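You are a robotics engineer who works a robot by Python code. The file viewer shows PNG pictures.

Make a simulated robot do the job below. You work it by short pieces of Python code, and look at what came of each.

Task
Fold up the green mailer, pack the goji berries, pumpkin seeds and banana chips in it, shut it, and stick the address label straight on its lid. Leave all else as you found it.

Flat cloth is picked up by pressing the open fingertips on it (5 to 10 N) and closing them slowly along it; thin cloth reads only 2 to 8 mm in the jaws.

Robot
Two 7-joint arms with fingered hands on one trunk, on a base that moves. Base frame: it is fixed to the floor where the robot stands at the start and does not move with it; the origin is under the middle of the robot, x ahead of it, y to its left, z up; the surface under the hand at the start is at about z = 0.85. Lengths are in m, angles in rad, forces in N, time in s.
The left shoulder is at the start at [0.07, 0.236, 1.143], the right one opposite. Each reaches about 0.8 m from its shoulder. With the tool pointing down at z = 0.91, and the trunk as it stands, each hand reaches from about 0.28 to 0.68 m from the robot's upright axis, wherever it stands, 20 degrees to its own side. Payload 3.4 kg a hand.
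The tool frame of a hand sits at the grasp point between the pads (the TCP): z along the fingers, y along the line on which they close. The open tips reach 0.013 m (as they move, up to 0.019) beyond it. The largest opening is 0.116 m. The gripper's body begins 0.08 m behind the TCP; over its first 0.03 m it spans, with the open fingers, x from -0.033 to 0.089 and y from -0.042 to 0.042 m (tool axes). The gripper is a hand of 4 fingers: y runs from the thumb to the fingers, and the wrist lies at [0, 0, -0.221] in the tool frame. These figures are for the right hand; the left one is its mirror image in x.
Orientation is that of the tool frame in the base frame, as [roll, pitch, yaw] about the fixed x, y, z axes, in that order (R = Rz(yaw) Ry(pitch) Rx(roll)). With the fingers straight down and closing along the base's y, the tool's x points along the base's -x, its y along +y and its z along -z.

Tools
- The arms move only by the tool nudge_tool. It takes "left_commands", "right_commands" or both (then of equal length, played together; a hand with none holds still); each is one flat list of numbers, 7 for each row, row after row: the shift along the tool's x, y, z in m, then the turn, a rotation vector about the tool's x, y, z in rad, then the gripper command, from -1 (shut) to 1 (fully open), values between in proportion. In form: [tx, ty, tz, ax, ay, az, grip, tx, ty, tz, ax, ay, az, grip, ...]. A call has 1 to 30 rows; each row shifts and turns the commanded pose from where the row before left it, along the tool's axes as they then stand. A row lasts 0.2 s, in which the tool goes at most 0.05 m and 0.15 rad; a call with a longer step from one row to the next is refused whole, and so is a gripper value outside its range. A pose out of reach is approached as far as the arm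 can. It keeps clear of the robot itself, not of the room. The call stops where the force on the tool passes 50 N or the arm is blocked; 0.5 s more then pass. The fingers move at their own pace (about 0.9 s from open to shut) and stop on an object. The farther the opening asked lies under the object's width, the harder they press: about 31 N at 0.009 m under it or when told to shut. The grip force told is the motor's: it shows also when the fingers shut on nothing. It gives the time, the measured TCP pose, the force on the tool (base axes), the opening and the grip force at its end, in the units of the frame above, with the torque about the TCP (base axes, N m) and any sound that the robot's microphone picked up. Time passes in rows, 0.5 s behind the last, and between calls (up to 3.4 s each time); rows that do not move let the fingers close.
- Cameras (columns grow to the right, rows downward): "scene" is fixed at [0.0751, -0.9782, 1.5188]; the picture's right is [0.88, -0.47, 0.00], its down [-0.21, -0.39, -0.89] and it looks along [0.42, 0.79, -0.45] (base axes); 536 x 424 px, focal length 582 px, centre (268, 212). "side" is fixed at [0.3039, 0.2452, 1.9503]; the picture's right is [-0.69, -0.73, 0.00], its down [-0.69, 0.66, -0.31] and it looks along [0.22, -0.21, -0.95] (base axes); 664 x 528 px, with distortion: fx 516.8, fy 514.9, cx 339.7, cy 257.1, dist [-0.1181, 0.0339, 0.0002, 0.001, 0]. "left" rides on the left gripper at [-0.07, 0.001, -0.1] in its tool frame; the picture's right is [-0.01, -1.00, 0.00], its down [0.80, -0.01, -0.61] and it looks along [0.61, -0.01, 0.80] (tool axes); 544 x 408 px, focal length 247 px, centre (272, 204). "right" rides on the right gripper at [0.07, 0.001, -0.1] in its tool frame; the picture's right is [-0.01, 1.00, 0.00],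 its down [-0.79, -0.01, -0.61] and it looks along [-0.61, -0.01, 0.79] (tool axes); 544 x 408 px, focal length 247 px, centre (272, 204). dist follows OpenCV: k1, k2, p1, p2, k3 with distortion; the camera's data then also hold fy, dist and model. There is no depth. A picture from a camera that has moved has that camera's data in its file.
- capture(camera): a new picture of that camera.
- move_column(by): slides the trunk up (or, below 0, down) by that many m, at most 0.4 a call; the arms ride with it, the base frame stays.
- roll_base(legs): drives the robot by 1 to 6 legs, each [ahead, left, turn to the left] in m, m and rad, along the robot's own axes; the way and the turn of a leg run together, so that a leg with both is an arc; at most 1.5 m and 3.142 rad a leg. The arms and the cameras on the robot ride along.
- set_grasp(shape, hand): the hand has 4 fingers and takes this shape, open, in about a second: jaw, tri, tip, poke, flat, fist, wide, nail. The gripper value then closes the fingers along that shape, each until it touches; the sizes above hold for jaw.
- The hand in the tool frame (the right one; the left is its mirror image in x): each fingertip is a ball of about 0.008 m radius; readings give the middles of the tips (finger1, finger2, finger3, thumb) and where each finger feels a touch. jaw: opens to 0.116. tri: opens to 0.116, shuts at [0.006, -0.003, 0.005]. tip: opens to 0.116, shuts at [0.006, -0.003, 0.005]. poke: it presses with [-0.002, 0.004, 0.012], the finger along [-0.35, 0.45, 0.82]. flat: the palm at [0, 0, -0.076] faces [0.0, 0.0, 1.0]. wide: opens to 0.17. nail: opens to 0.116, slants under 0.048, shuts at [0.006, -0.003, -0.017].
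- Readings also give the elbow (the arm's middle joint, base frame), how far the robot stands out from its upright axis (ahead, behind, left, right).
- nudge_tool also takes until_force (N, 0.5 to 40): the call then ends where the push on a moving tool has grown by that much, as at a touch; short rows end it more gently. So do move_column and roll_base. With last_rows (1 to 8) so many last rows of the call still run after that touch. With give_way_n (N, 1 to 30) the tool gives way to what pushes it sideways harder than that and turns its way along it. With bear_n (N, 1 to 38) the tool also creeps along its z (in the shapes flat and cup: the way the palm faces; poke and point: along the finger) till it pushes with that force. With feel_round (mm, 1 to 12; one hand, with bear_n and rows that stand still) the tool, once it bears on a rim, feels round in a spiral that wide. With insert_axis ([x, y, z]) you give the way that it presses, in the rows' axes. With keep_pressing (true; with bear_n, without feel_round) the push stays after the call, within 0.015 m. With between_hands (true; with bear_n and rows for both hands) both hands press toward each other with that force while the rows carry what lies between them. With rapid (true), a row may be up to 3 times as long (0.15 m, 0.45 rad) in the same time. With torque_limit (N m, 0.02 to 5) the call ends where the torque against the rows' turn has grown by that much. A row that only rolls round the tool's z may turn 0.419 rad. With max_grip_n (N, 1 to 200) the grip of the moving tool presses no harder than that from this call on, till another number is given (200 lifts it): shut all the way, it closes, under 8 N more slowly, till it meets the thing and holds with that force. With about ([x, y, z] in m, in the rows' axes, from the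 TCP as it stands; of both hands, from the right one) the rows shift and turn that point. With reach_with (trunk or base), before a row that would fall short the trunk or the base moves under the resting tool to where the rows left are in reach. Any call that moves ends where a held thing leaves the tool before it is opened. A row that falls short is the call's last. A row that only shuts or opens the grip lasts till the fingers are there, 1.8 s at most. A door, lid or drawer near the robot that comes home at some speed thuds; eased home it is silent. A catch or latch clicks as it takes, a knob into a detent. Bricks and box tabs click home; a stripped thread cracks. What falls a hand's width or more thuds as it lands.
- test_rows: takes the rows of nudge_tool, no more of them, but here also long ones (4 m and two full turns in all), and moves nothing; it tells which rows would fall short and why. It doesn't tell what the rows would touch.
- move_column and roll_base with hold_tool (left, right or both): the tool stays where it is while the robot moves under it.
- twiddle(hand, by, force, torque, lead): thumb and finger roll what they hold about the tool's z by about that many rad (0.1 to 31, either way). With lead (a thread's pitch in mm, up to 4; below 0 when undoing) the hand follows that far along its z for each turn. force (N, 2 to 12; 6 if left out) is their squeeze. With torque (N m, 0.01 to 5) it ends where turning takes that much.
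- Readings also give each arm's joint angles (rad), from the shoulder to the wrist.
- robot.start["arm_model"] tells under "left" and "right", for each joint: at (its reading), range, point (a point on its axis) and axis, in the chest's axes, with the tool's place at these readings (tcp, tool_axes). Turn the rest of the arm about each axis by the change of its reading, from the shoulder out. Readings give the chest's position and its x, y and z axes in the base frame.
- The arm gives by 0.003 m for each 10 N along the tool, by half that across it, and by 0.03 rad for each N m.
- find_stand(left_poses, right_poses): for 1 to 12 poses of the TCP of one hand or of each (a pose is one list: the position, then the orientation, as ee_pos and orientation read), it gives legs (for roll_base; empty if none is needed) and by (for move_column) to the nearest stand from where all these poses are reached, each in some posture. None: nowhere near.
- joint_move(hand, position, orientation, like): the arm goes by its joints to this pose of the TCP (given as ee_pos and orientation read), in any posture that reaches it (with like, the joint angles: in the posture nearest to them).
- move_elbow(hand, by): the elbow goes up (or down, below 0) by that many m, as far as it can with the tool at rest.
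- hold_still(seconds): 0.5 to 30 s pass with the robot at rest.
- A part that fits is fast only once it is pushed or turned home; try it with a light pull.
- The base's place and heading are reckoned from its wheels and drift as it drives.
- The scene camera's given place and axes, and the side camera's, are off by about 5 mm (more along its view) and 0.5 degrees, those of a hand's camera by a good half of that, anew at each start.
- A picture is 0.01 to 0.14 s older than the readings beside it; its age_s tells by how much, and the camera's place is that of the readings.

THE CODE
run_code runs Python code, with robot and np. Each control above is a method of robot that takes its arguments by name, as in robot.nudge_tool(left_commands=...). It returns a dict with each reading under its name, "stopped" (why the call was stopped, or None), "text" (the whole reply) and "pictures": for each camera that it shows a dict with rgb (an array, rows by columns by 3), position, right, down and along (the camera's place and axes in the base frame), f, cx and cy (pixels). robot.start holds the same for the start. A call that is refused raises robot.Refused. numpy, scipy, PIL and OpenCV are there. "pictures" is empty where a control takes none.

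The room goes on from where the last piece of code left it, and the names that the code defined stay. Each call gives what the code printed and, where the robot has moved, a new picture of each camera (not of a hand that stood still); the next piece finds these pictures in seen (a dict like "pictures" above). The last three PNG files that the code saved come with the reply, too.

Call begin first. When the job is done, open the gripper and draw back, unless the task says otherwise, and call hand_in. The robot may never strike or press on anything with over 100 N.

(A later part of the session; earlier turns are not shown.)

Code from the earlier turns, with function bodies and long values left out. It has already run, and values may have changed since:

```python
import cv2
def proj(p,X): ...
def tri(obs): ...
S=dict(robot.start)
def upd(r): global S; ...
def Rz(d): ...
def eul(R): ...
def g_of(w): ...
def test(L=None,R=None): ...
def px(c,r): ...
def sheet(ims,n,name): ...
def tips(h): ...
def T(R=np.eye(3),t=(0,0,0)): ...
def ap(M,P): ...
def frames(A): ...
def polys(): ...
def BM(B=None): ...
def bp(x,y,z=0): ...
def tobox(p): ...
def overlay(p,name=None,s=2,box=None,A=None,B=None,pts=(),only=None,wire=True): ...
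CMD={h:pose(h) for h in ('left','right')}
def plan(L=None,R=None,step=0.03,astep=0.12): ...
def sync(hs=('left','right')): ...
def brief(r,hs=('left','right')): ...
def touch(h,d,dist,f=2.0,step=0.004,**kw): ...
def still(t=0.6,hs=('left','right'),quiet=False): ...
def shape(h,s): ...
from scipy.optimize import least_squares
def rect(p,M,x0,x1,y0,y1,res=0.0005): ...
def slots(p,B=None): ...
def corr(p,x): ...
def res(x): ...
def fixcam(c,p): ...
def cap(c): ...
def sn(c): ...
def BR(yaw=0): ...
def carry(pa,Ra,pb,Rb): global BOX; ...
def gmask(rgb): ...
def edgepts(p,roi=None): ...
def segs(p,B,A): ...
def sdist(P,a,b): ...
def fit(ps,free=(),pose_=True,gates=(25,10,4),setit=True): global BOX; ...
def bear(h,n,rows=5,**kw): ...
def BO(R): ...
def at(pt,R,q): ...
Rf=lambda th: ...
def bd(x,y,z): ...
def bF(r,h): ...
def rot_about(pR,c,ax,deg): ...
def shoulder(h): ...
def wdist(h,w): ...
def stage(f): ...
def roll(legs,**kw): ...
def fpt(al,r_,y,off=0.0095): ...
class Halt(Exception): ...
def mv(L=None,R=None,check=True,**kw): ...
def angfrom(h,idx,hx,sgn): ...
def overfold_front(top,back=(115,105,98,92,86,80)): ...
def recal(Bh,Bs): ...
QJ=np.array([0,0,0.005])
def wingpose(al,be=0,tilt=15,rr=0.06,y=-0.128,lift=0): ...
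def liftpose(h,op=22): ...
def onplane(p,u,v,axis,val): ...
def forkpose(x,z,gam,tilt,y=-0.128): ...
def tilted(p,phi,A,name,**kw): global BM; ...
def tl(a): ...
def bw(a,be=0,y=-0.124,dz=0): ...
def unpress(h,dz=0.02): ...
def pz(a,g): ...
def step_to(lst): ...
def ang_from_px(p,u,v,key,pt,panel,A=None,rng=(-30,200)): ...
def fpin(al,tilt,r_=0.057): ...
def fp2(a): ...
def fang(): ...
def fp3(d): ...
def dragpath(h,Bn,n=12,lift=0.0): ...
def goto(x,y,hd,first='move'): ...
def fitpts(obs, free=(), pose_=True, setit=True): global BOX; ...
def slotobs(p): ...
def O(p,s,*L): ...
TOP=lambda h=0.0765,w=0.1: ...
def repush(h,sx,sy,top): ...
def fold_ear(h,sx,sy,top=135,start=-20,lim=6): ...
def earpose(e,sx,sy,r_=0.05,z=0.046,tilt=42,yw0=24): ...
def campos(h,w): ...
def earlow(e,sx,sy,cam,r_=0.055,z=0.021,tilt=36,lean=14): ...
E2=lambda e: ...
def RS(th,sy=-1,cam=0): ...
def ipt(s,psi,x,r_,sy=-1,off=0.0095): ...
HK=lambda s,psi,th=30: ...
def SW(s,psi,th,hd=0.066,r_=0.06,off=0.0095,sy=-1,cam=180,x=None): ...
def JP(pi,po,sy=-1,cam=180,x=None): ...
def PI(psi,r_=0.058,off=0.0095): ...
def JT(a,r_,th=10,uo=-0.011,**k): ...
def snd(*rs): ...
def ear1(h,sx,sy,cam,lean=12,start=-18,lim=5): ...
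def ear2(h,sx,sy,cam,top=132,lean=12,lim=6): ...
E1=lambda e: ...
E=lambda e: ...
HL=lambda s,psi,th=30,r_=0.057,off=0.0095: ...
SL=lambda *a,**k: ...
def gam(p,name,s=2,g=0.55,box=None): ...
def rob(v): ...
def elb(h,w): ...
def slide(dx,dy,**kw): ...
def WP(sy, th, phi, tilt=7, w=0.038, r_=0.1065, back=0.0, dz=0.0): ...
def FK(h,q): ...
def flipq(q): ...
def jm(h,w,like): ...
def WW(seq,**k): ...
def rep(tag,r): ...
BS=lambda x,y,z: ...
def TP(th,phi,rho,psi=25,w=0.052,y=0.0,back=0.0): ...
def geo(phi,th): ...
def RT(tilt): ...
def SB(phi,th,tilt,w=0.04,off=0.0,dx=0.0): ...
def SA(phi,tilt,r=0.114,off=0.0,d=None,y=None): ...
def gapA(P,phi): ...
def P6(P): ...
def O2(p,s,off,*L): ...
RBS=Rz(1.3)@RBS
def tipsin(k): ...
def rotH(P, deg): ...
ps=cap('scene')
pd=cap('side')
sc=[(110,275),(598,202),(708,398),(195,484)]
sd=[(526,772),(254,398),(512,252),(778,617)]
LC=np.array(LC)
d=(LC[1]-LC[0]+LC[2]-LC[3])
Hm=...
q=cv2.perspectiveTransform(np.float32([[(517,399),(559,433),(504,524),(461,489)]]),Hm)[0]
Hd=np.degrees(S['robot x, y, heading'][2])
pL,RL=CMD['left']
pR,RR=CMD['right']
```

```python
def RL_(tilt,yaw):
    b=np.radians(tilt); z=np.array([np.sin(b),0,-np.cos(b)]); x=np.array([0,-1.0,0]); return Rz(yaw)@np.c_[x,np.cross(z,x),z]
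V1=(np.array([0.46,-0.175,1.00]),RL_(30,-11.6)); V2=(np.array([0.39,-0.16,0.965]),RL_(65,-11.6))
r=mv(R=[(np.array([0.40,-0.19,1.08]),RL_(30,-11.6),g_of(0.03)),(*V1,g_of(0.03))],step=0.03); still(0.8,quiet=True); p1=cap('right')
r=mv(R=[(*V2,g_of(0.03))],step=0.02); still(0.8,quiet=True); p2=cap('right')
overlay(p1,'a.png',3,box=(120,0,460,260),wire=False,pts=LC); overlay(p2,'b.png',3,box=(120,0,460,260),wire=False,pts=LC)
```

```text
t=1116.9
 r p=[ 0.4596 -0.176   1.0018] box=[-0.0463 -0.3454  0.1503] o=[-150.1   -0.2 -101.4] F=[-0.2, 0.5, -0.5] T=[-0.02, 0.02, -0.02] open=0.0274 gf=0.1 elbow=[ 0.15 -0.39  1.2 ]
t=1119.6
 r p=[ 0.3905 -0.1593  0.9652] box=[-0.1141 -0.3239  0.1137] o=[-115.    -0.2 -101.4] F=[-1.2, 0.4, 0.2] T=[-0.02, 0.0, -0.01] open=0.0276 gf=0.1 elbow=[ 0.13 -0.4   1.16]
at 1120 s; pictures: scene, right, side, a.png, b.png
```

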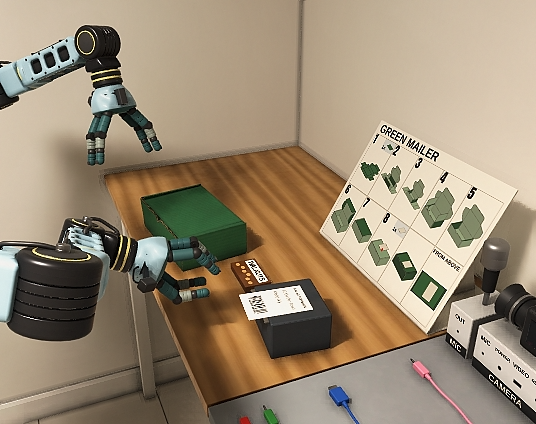

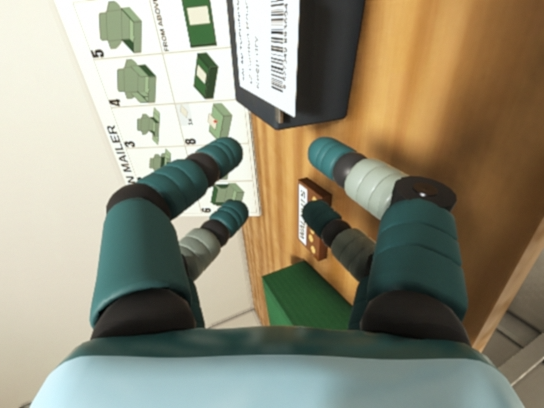

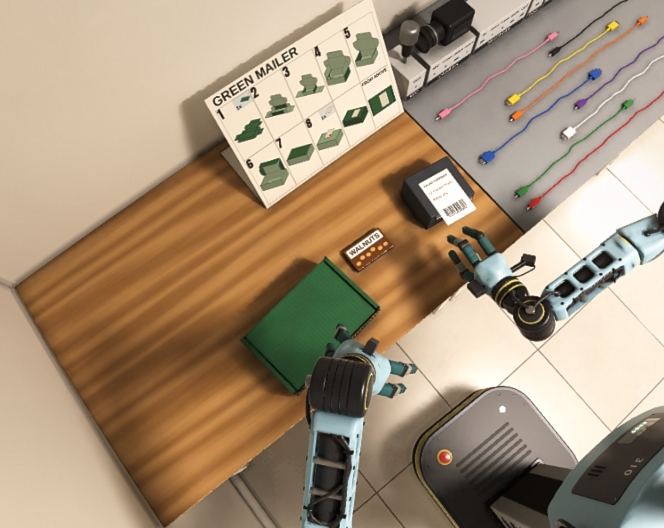

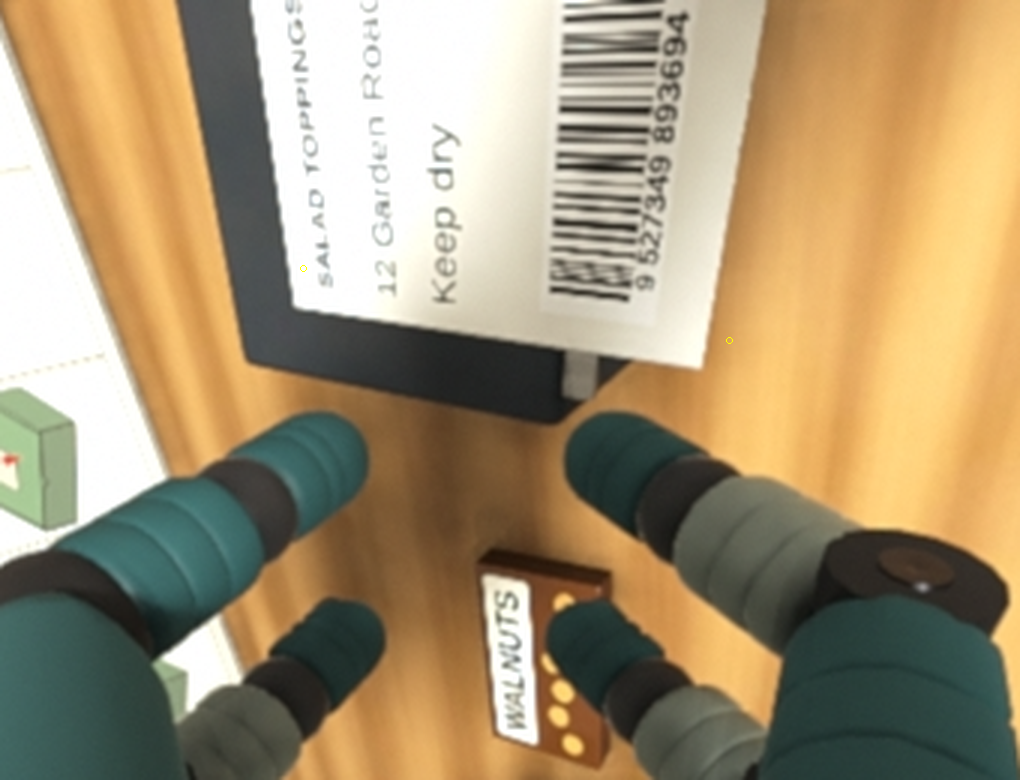

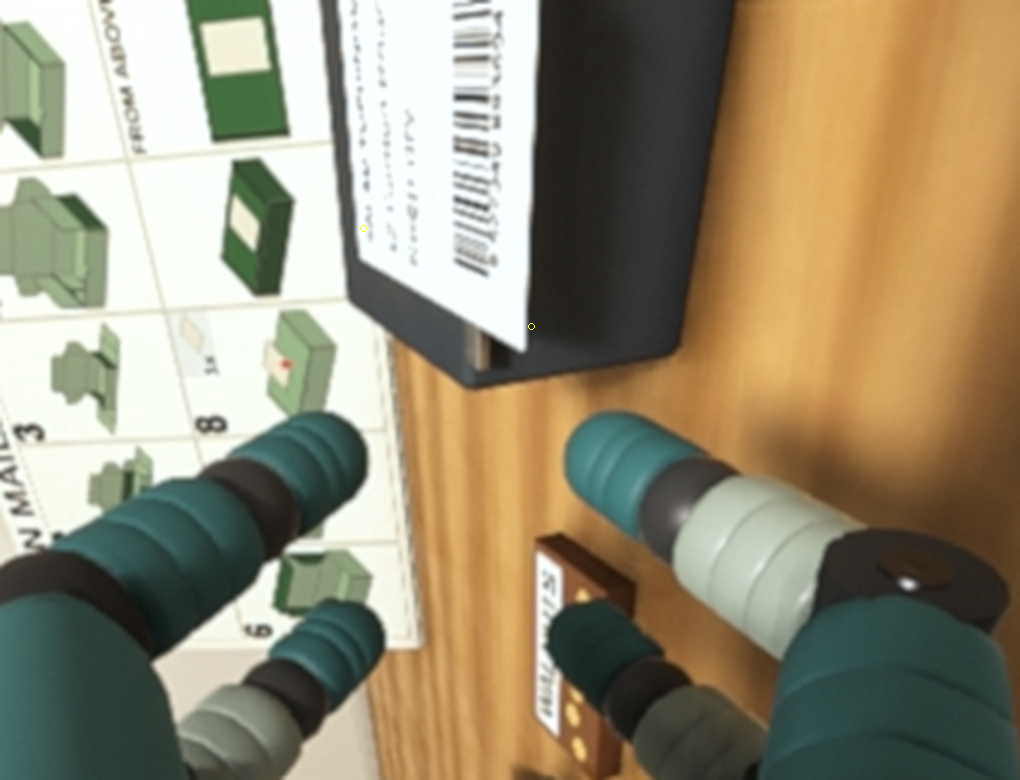

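```python
V3=(np.array([0.44,-0.215,1.02]),RL_(45,-25))
r=mv(R=[(np.array([0.39,-0.17,1.02]),RL_(55,-15),g_of(0.03)),(*V3,g_of(0.06))],step=0.02); still(0.8,quiet=True); p3=cap('right')
f3=lambda u,v:(u/3+120,v/3)
for n,a,b in (('FL',(701,368),(526,352)),('BL',(295,308),(361,259)),('bar',(597,397),(490,368)),('prFL',(553,423),(470,387))):
    X,e=tri([(p1,*f3(*a)),(p2,*f3(*b))]); print(n,X.round(4),e)
overlay(p3,'a.png',3,box=(100,0,440,300),wire=False,pts=LC)
```

```text
t=1122.3
 r p=[ 0.4424 -0.2151  1.0199] box=[-0.0662 -0.3832  0.1684] o=[-135.1   -0.2 -114.8] F=[-0.9, 0.2, 0.2] T=[-0.02, 0.02, -0.02] open=0.0594 gf=0.1 elbow=[ 0.14 -0.41  1.2 ]
FL [ 0.4428 -0.1862  0.9239] [array([ 0., -0.]), array([ 0., -0.])]
BL [ 0.5557 -0.2057  0.9245] [array([-0. , -0.5]), array([-0. ,  0.4])]
bar [ 0.4688 -0.179   0.9206] [array([ 0. , -0.5]), array([-0.1,  0.4])]
prFL [ 0.481  -0.1725  0.9212] [array([ 0. , -0.6]), array([-0.1,  0.5])]
at 1123 s; pictures: scene, right, side, a.png
```

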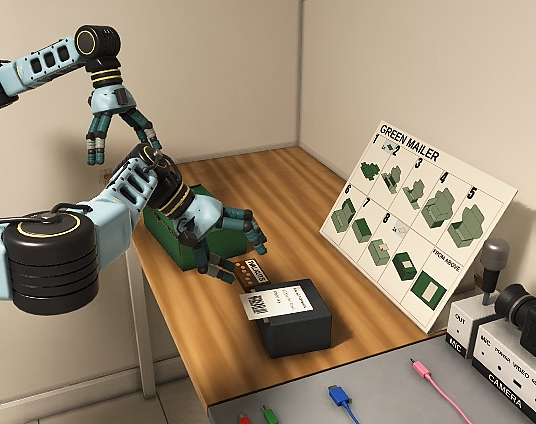

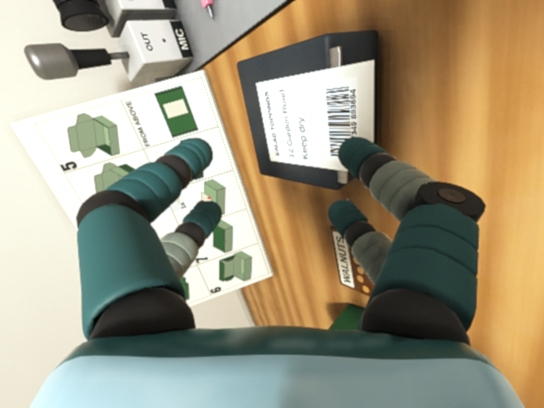

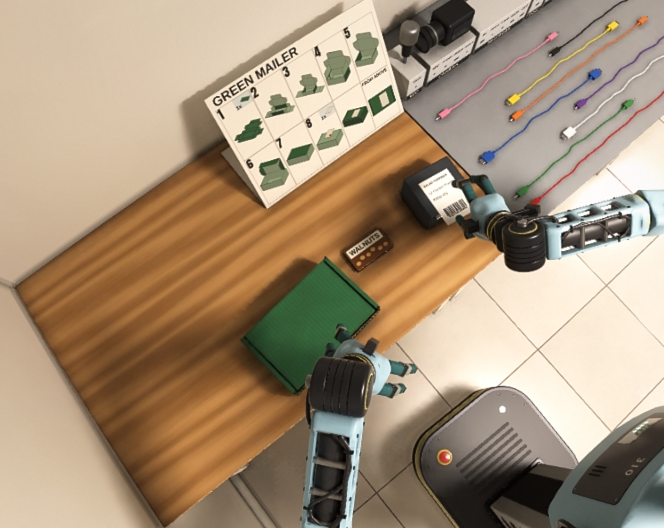

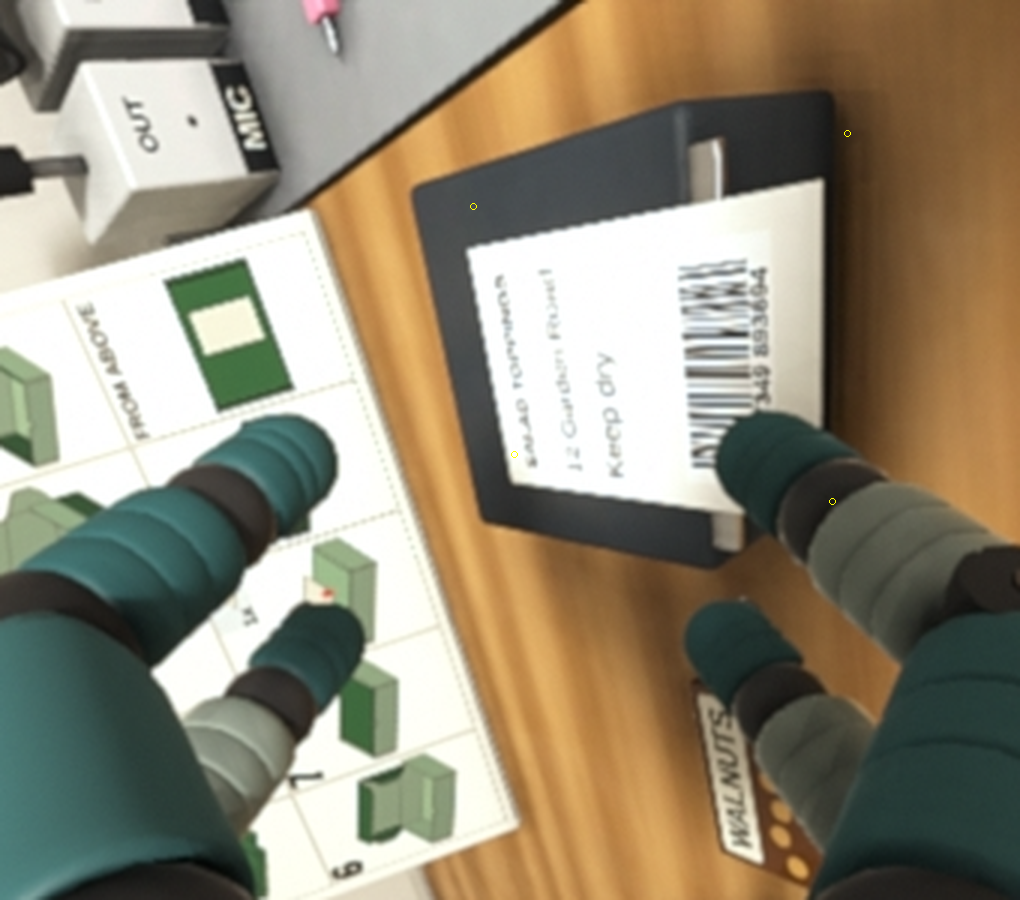

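```python
g3=lambda u,v:(u/3+100,v/3)
LO=[(p1,f3(701,368),(-1,1)),(p2,f3(526,352),(-1,1)),(p1,f3(295,308),(1,1)),(p2,f3(361,259),(1,1)),(p3,g3(511,483),(1,1)),(p3,g3(467,249),(1,-1)),(p3,g3(823,180),(-1,-1))]
def rs(x):
    return np.concatenate([proj(p,np.array(x[:3])+Rz(x[3])@np.array([s[0]*x[4]/2,s[1]*x[5]/2,0]))-uv for p,uv,s in LO])
s=least_squares(rs,[0.49,-0.233,0.924,-10,0.114,0.076],x_scale=[1,1,1,500,1,1]); print(s.x.round(4),s.fun.round(1)); LAB=s.x.copy()
Hm=cv2.getPerspectiveTransform(np.float32([(218,411),(165,283),(246,259),(294,388)]),np.float32([(0.122,0.078),(-0.122,0.078),(-0.122,-0.078),(0.122,-0.078)]))
q=cv2.perspectiveTransform(np.float32([[(205,356),(188,314),(247,296),(264,339)]]),Hm)[0]; print('sheet (y,x)',q.round(4),q.mean(0))
lp=lambda x,y,z: LAB[:3]+Rz(LAB[3])@np.array([x,y,z])
for n,X in (('bar',[0.4688,-0.179,0.9206]),('pr',[0.481,-0.1725,0.9212])): print(n,(Rz(-LAB[3])@(np.array(X)-LAB[:3])).round(4))
print(S['right_joint angles'],tips('right'))
```

```text
[ 0.4923 -0.2336  0.9241 -9.9064  0.1152  0.0765] [ 0.9  0.5  0.1  0.5  0.2 -0.7  0.3  0.2 -0.1 -0.7 -0.1  0.  -1.2 -0. ]
sheet (y,x) [[ 0.0185  0.0607]
 [-0.0606  0.0603]
 [-0.0613 -0.0554]
 [ 0.0197 -0.0568]] [-0.021   0.0022]
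bar [-0.0326  0.0497 -0.0035]
pr [-0.0217  0.0582 -0.0029]
[1.532, 0.538, -1.625, 1.724, 0.735, -1.501, -1.545] [[ 0.4136 -0.2236  0.9899]
 [ 0.4288 -0.1886  0.9899]
 [ 0.478  -0.2112  1.044 ]
 [ 0.4618 -0.2442  1.0431]]
at 1123 s; pictures: none, as the robot has not moved
```

```python
RP=RL_(90,LAB[3]); PP=lambda back=0,up=0: at(lp(-0.046-back,0,up),RP,QJ)
G2=g_of(0.022)
W=[(np.array([0.38,-0.21,1.02]),RL_(65,-12),G2),(*PP(0.06,0.03),G2),(*PP(0.04),G2)]
t=test(R=W+[(*PP(0),G2),(*PP(0,0.1),G2)])
r=mv(R=W,step=0.015,until_force=5); r=still(0.8)
pr=cap('right'); LCs=[lp(a*0.0576,b*0.038,0) for a,b in ((-1,1),(1,1),(1,-1),(-1,-1))]
overlay(pr,'a.png',2,wire=False,pts=LCs); print(tips('right'))
```

```text
every row is in reach
right fingertips at the last pose, as now bent (base frame): [[0.444, -0.244, 0.986], [0.45, -0.207, 0.986], [0.45, -0.207, 1.062], [0.444, -0.243, 1.062]]
t=1130.2
 r p=[ 0.4036 -0.219   0.9233] box=[-0.1052 -0.3844  0.0718] o=[ -90.    -0.1 -100. ] F=[0.3, 0.2, 0.0] T=[0.02, 0.0, 0.04] open=0.0212 gf=0.1 elbow=[ 0.11 -0.41  1.11]
t=1131.0
 l p=[0.3352 0.1494 1.0998] box=[-0.1476 -0.0121  0.2483] o=[177.  -19.9 -71.2] F=[-0.3, -0.4, -0.9] T=[0.02, 0.02, -0.02] open=0.1156 gf=0.1 elbow=[0.11 0.41 1.19]
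 r p=[ 0.4036 -0.219   0.9231] box=[-0.1052 -0.3844  0.0716] o=[ -90.1   -0.1 -100. ] F=[0.9, -0.6, -0.6] T=[0.01, 0.02, 0.01] open=0.0212 gf=0.0 elbow=[ 0.11 -0.41  1.11]
  left_mean force: [-0.09, 0.11, -0.13]
  right_mean force: [-0.1, -0.05, -0.03]
[[ 0.4055 -0.2386  0.9039]
 [ 0.4115 -0.2013  0.9047]
 [ 0.4108 -0.2016  0.9419]
 [ 0.4063 -0.2376  0.942 ]]
at 1131 s; pictures: scene, right, side, a.png
```

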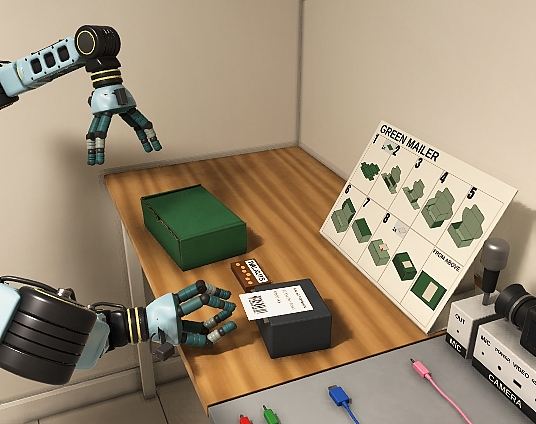

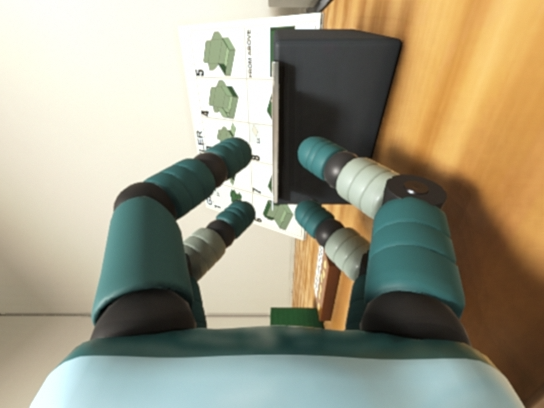

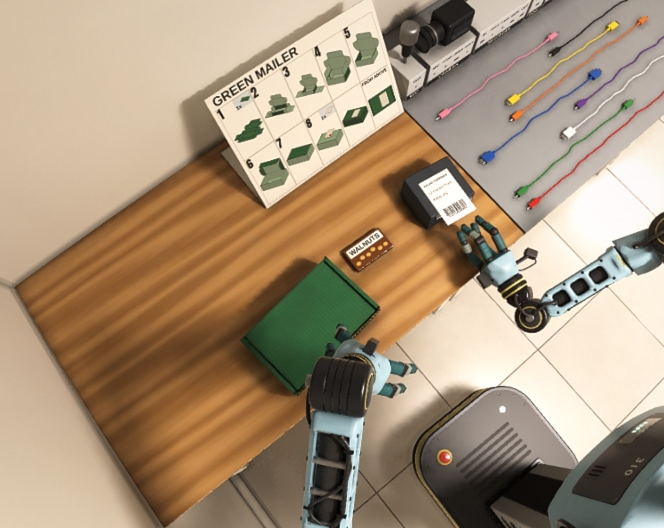

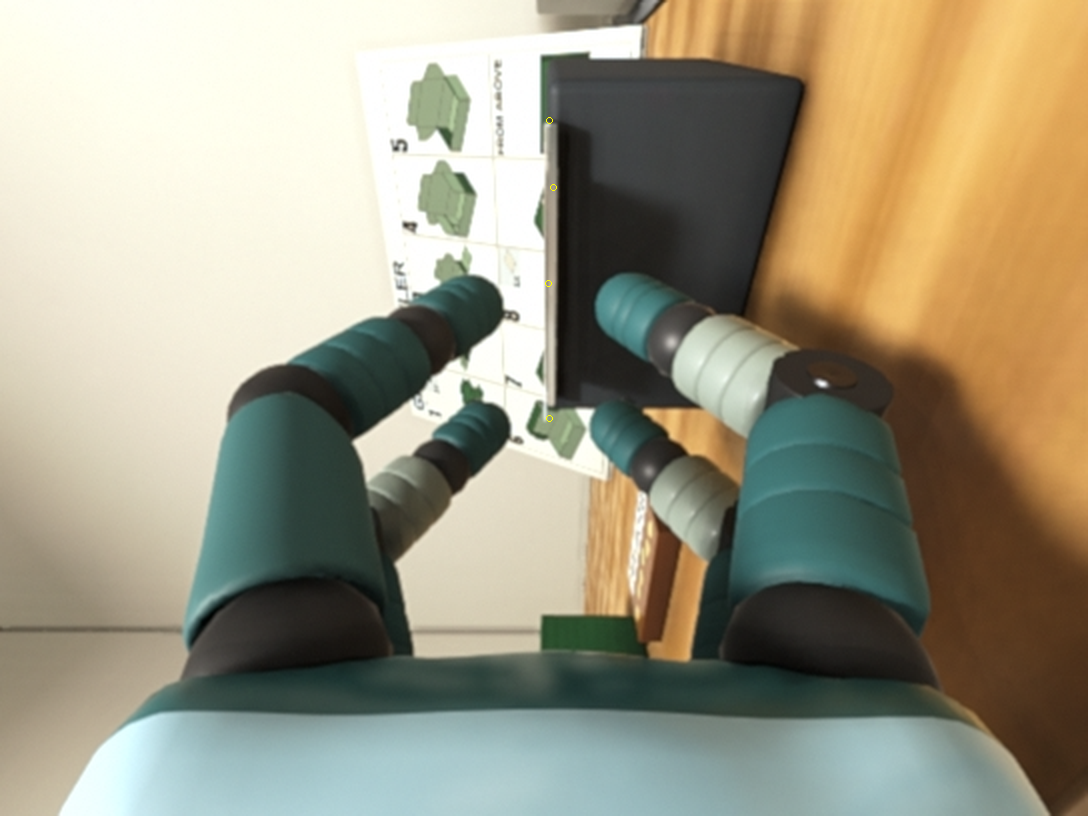

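```python
r=mv(R=[(*PP(0,0.0007),G2)],step=0.005,until_force=2.5); r=still(0.8,hs=('right',))
print((np.array([Rz(-LAB[3])@(v-LAB[:3]) for v in tips('right')])).round(4))
pr=cap('right'); pd=cap('side'); ps=cap('scene')
overlay(pr,'a.png',3,box=(170,20,400,260),wire=False,pts=LCs); overlay(pd,'b.png',8,box=(400,150,510,260),wire=False); overlay(ps,'c.png',6,box=(180,260,340,370),wire=False)
```

```text
t=1133.2
 r p=[ 0.4404 -0.2243  0.9242] box=[-0.0688 -0.3922  0.0727] o=[ -90.1   -0.1 -100. ] F=[0.7, -0.4, 0.3] T=[0.0, 0.02, 0.01] open=0.0212 gf=0.0 elbow=[ 0.12 -0.4   1.11]
t=1134.0
 r p=[ 0.4405 -0.2244  0.9243] box=[-0.0687 -0.3923  0.0728] o=[ -90.1   -0.2 -100. ] F=[0.4, -0.3, -0.4] T=[0.01, 0.03, 0.02] open=0.0212 gf=0.0 elbow=[ 0.12 -0.4   1.11]
  left_mean force: [-0.04, 0.02, 0.08]
  right_mean force: [0.01, 0.15, 0.35]
[[-0.0474 -0.0189 -0.019 ]
 [-0.0479  0.0189 -0.0183]
 [-0.0486  0.0186  0.0189]
 [-0.0468 -0.0177  0.0191]]
at 1134 s; pictures: scene, right, side, a.png, b.png, c.png
```

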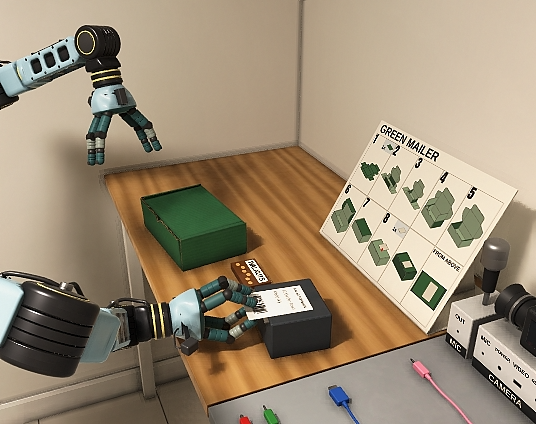

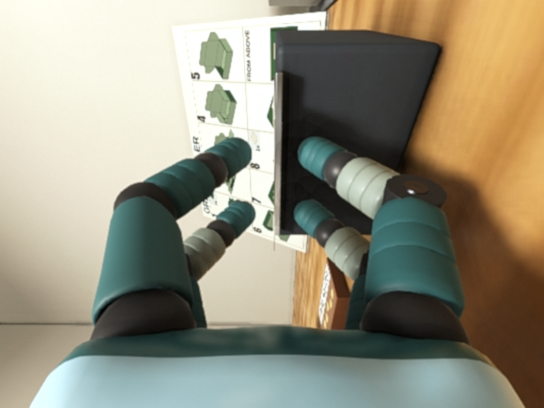

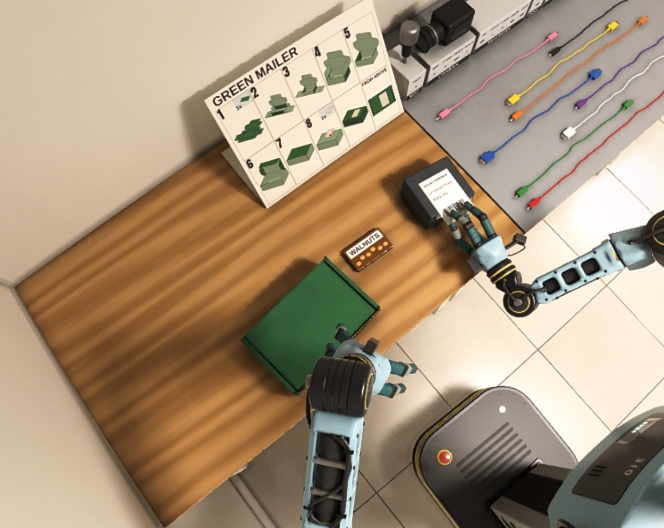

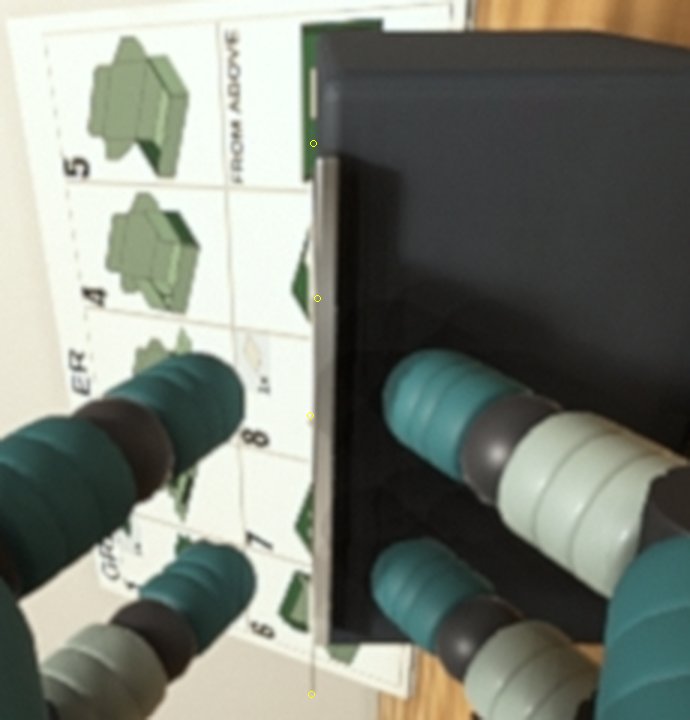

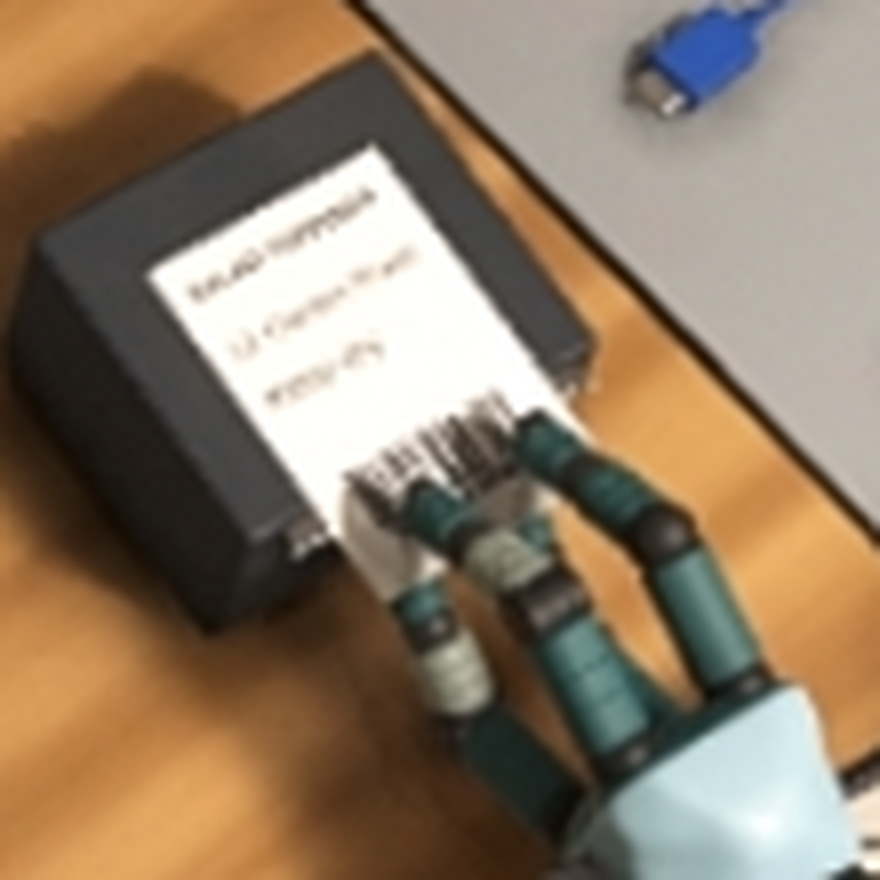

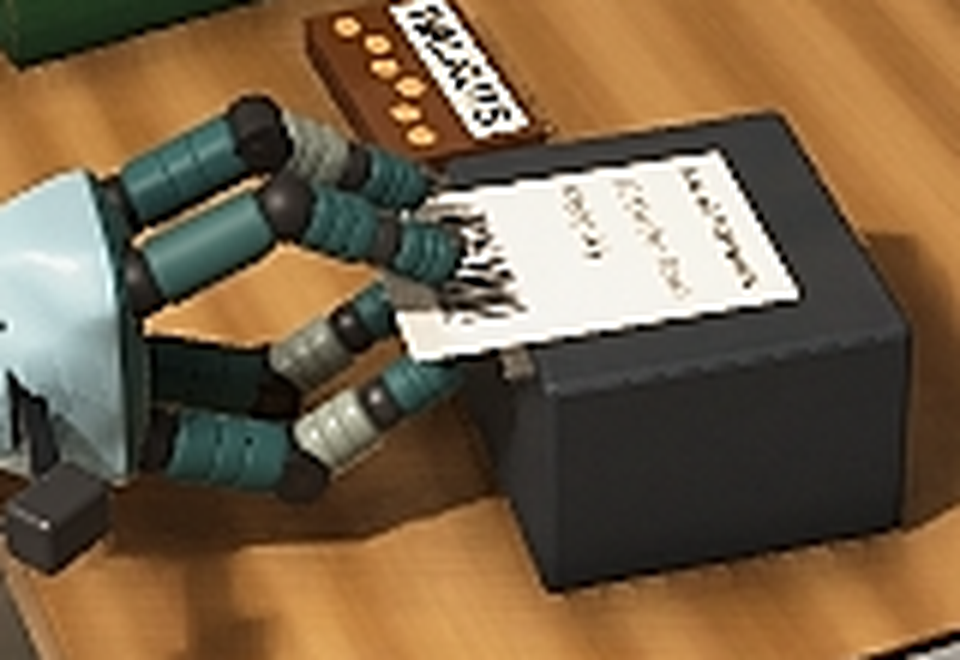

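```python
r=mv(R=[(*PP(-0.0012,0.0007),G2)],step=0.002,until_force=2.5,quiet=True)
r=mv(R=[(*CMD['right'],-1)],max_grip_n=20); r=still(0.8,hs=('right',))
print((np.array([Rz(-LAB[3])@(v-LAB[:3]) for v in tips('right')])).round(4))
p,R=CMD['right']
for dz in (0.002,0.005,0.01,0.018,0.03):
    r=mv(R=[(p+[0,0,dz],R,-1)],step=0.002,quiet=True); r2=still(0.5,quiet=True); print(dz,r2['right_mean force'],r2['right_torque'],snd(r,r2))
    if np.linalg.norm(r2['right_mean force'])>8: break
pr=cap('right'); pd=cap('side'); ps=cap('scene')
overlay(pr,'a.png',2,wire=False); overlay(pd,'b.png',8,box=(400,140,510,250),wire=False); overlay(ps,'c.png',6,box=(180,250,340,360),wire=False)
```

```text
t=1136.0
 r p=[ 0.4438 -0.2248  0.9249] box=[-0.0655 -0.393   0.0734] o=[ -90.    -0.2 -100. ] F=[0.9, 0.2, 2.6] T=[-0.08, -0.02, -0.01] open=0.0002 gf=20.2 elbow=[ 0.12 -0.4   1.11]
  left_mean force: [-0.01, 0.03, 0.23]
  right_mean force: [0.21, 0.0, 0.87]
  right_touch: [[0.0186, -0.0003, 0.0048], [-0.0195, 0.0001, 0.0044], [-0.0189, -0.0012, 0.0046], [0.0169, -0.0009, 0.0045]]
t=1136.8
 r p=[ 0.4439 -0.2248  0.925 ] box=[-0.0654 -0.393   0.0735] o=[-90.   -0.3 -99.9] F=[1.1, -0.8, 2.9] T=[-0.09, -0.03, -0.03] open=0.0002 gf=20.1 elbow=[ 0.12 -0.4   1.11]
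  left_mean force: [-0.03, -0.18, 0.21]
  right_mean force: [0.98, -0.05, 2.34]
  right_touch: [[0.0188, 0.0, 0.0038], [-0.0184, -0.0001, 0.0041], [-0.0193, -0.0009, 0.0038], [0.018, -0.0007, 0.0038]]
[[-0.0456 -0.0181 -0.0034]
 [-0.0454  0.0189 -0.0043]
 [-0.0448  0.0203  0.0079]
 [-0.0455 -0.0173  0.0063]]
0.002 [-0.03, -0.03, -0.46] [0.01, 0.0, 0.02] []
0.005 [0.28, -0.09, -0.02] [-0.03, 0.05, -0.04] []
0.01 [0.04, 0.28, -0.13] [0.01, -0.03, -0.02] []
0.018 [-0.02, 0.02, 0.14] [0.02, 0.0, 0.0] []
0.03 [-0.21, 0.02, -0.33] [-0.03, 0.0, 0.02] []
at 1145 s; pictures: scene, right, side, a.png, b.png, c.png
```

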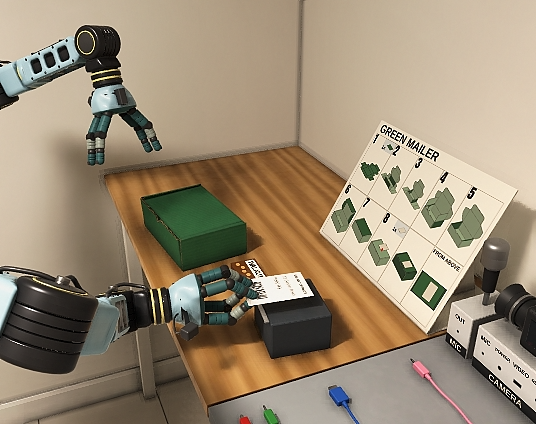

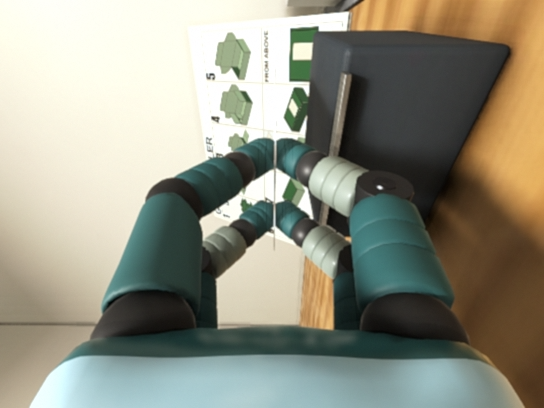

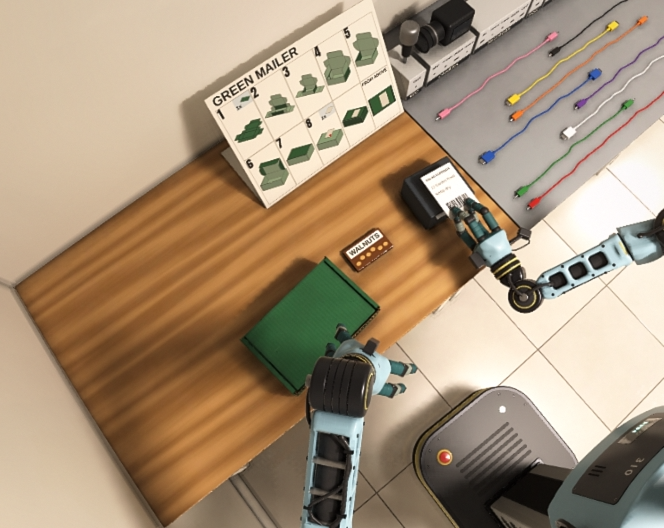

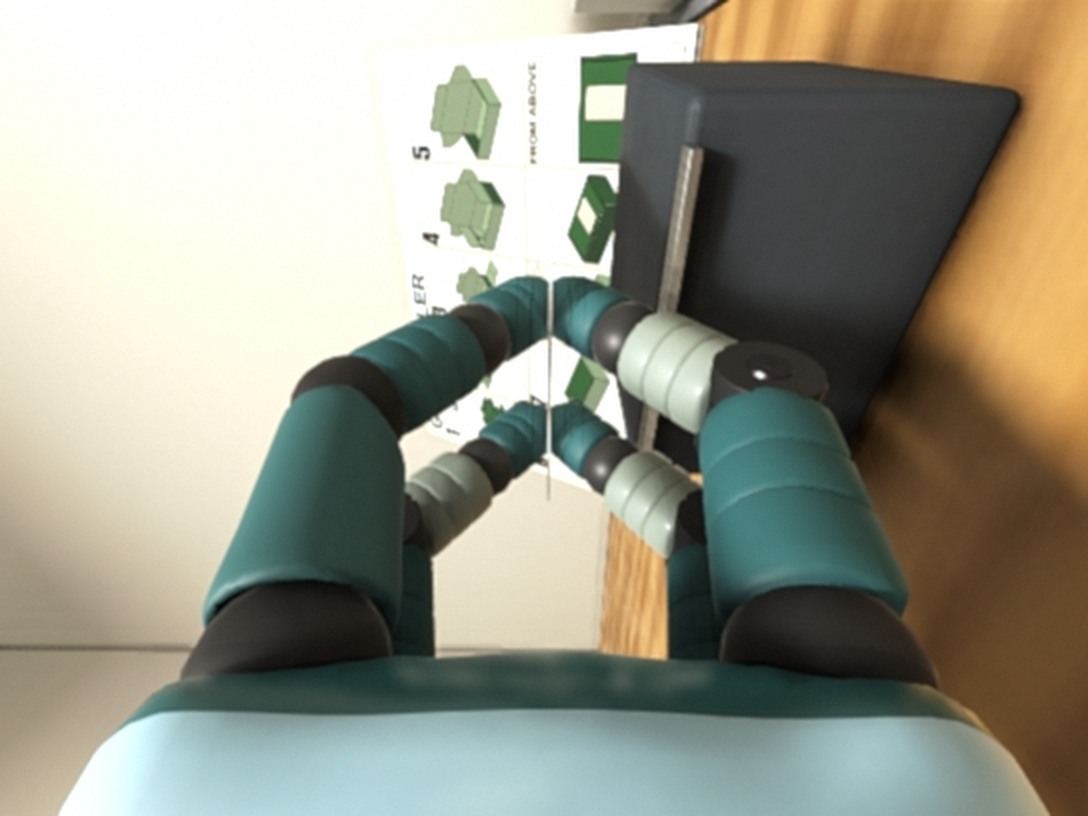

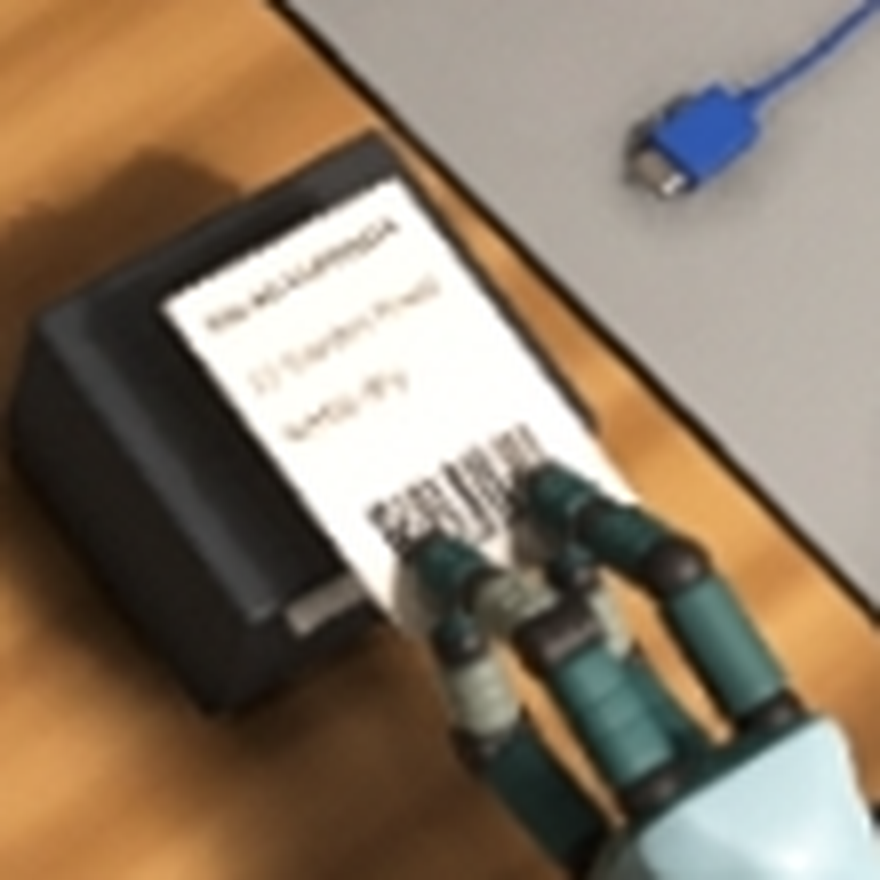

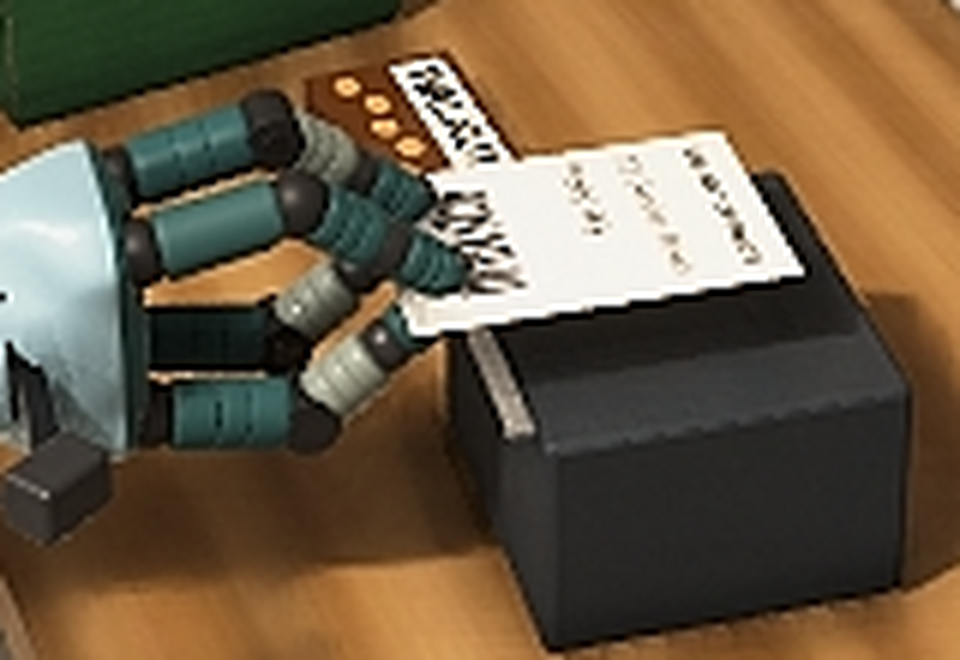

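```python
r=mv(R=[(p+[-0.03,0.02,0.12],R,-1)],step=0.015)
BOX=[0.476,0.172,4.0]
ZL=0.0775   # lid top in box frame (touch: tip centre 0.0845..0.085)
def LP(al,xf=0.0575,y=-0.02,up=0.0,reach=0.1032,yaw=0.0,pitch=None):
    a=np.radians(al); pin=bp(xf-reach*np.cos(a),y,ZL+up+reach*np.sin(a))
    return at(pin,RL_(90-(al if pitch is None else pitch),BOX[2]+yaw),QJ)
RTK=Rz(BOX[2])@np.diag([-1.,1,-1])
def TK(x=0.05,y=-0.02,up=0.0): return at(bp(x,y,ZL+0.008+up),Rz(BOX[2])@np.diag([-1.,1,-1]),np.array([0.019,0,0.005]))
t=robot.find_stand(left_poses=[P6(TK(up=0.1)),P6(TK()),P6(TK(x=-0.03))],right_poses=[P6(LP(23,up=0.06)),P6(LP(23)),P6(LP(23,xf=-0.0,up=0.03))]); print(t['text'],S['robot x, y, heading'])
```

```text
t=1146.5
 r p=[ 0.4122 -0.2063  1.0475] box=[-0.0957 -0.3723  0.196 ] o=[ -90.2   -0.1 -100. ] F=[-0.4, -0.2, -0.4] T=[-0.01, -0.01, 0.03] open=0.0002 gf=19.9 elbow=[ 0.11 -0.44  1.17]
  right_touch: [[0.0192, -0.0004, 0.0042], [-0.0191, 0.0006, 0.0038], [-0.0192, -0.001, 0.0049], [0.0188, -0.001, 0.0051]]
legs: [[0.225, 0.075, 0.0]]
by: 0.1 [-0.156, -0.0294, -0.078]
at 1147 s; pictures: scene, right, side
```

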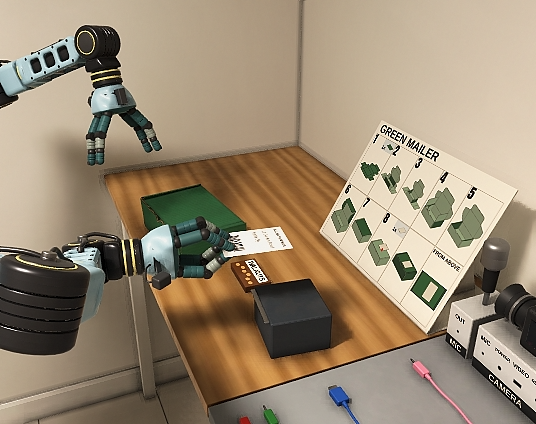

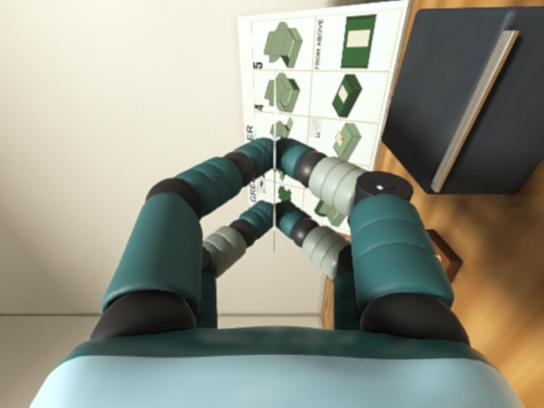

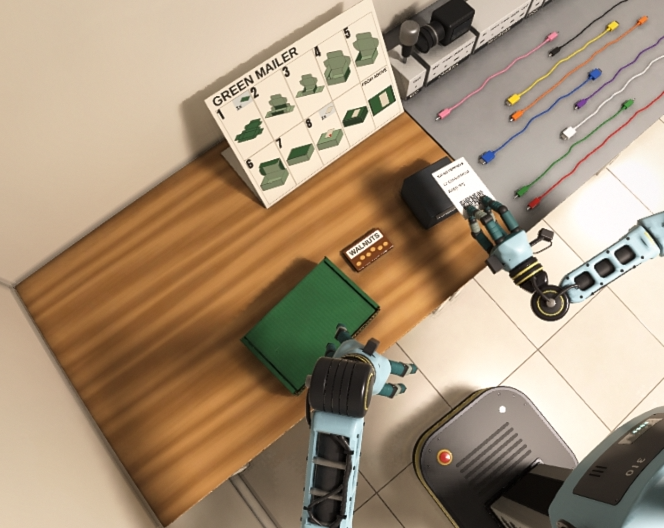

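```python
r=upd(robot.move_column(by=0.1)); still(0.6,quiet=True); sync()
r=roll([[0.22,0.08,0.0]])
r=still(0.6)
GT=g_of(0.03)
WL=[(np.array([0.58,0.22,1.16]),TK()[1],GT),(*TK(x=0.06,up=0.13),GT)]
WR=[(np.array([0.45,-0.08,1.10]),RL_(70,0),-1),(*LP(23,up=0.05),-1)]
t=test(L=WL+[(*TK(),GT)]); t=test(R=WR+[(*LP(23),-1),(*LP(23,xf=0.02,up=0.015),-1)])
```

```text
robot [0.0703, 0.0331, -0.084] [0.597, 0.263, 0.536, 0.453] None
t=1152.7
 l p=[0.5627 0.211  1.2003] box=[0.0892 0.0329 0.3488] o=[177.1 -19.8 -71. ] F=[0.4, -0.2, -0.2] T=[0.02, 0.0, -0.02] open=0.1156 gf=0.0 elbow=[0.33 0.47 1.29]
 r p=[ 0.6396 -0.1447  1.1467] box=[ 0.1411 -0.3273  0.2952] o=[-90.1  -0.1 -99.9] F=[-0.7, 0.5, -1.6] T=[0.05, -0.01, 0.0] open=0.0002 gf=20.4 elbow=[ 0.34 -0.38  1.27]
  left_mean force: [0.15, 0.24, -0.05]
  right_mean force: [0.09, -0.27, -0.16]
  right_touch: [[0.019, -0.0005, 0.0039], [-0.0189, 0.0004, 0.0044], [-0.0187, -0.0003, 0.0031], [0.0178, -0.0006, 0.005]]
left hand would fall short: row 1, 2, 3 (row 1: joint 7 at its end (1 is at the shoulder); short by 0.019 m and 0.785 rad; another posture of the arm reaches the last pose; with reach_with the robot looks for a place from which the rows are in reach)
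left fingertips at the last pose, as now bent (base frame): [[0.561, 0.224, 0.938], [0.523, 0.221, 0.937], [0.532, 0.089, 0.937], [0.57, 0.092, 0.937]]
right hand would fall short: row 1, 2, 3, 4 (row 1: joint 4 at its end (1 is at the shoulder); short by 0.031 m and 0.052 rad; another posture of the arm reaches the last pose; with reach_with the robot looks for a place from which the rows are in reach)
right fingertips at the last pose, as now bent (base frame): [[0.402, 0.128, 0.979], [0.399, 0.166, 0.979], [0.404, 0.166, 0.99], [0.407, 0.129, 0.988]]
at 1153 s; pictures: scene, right, left, side
```

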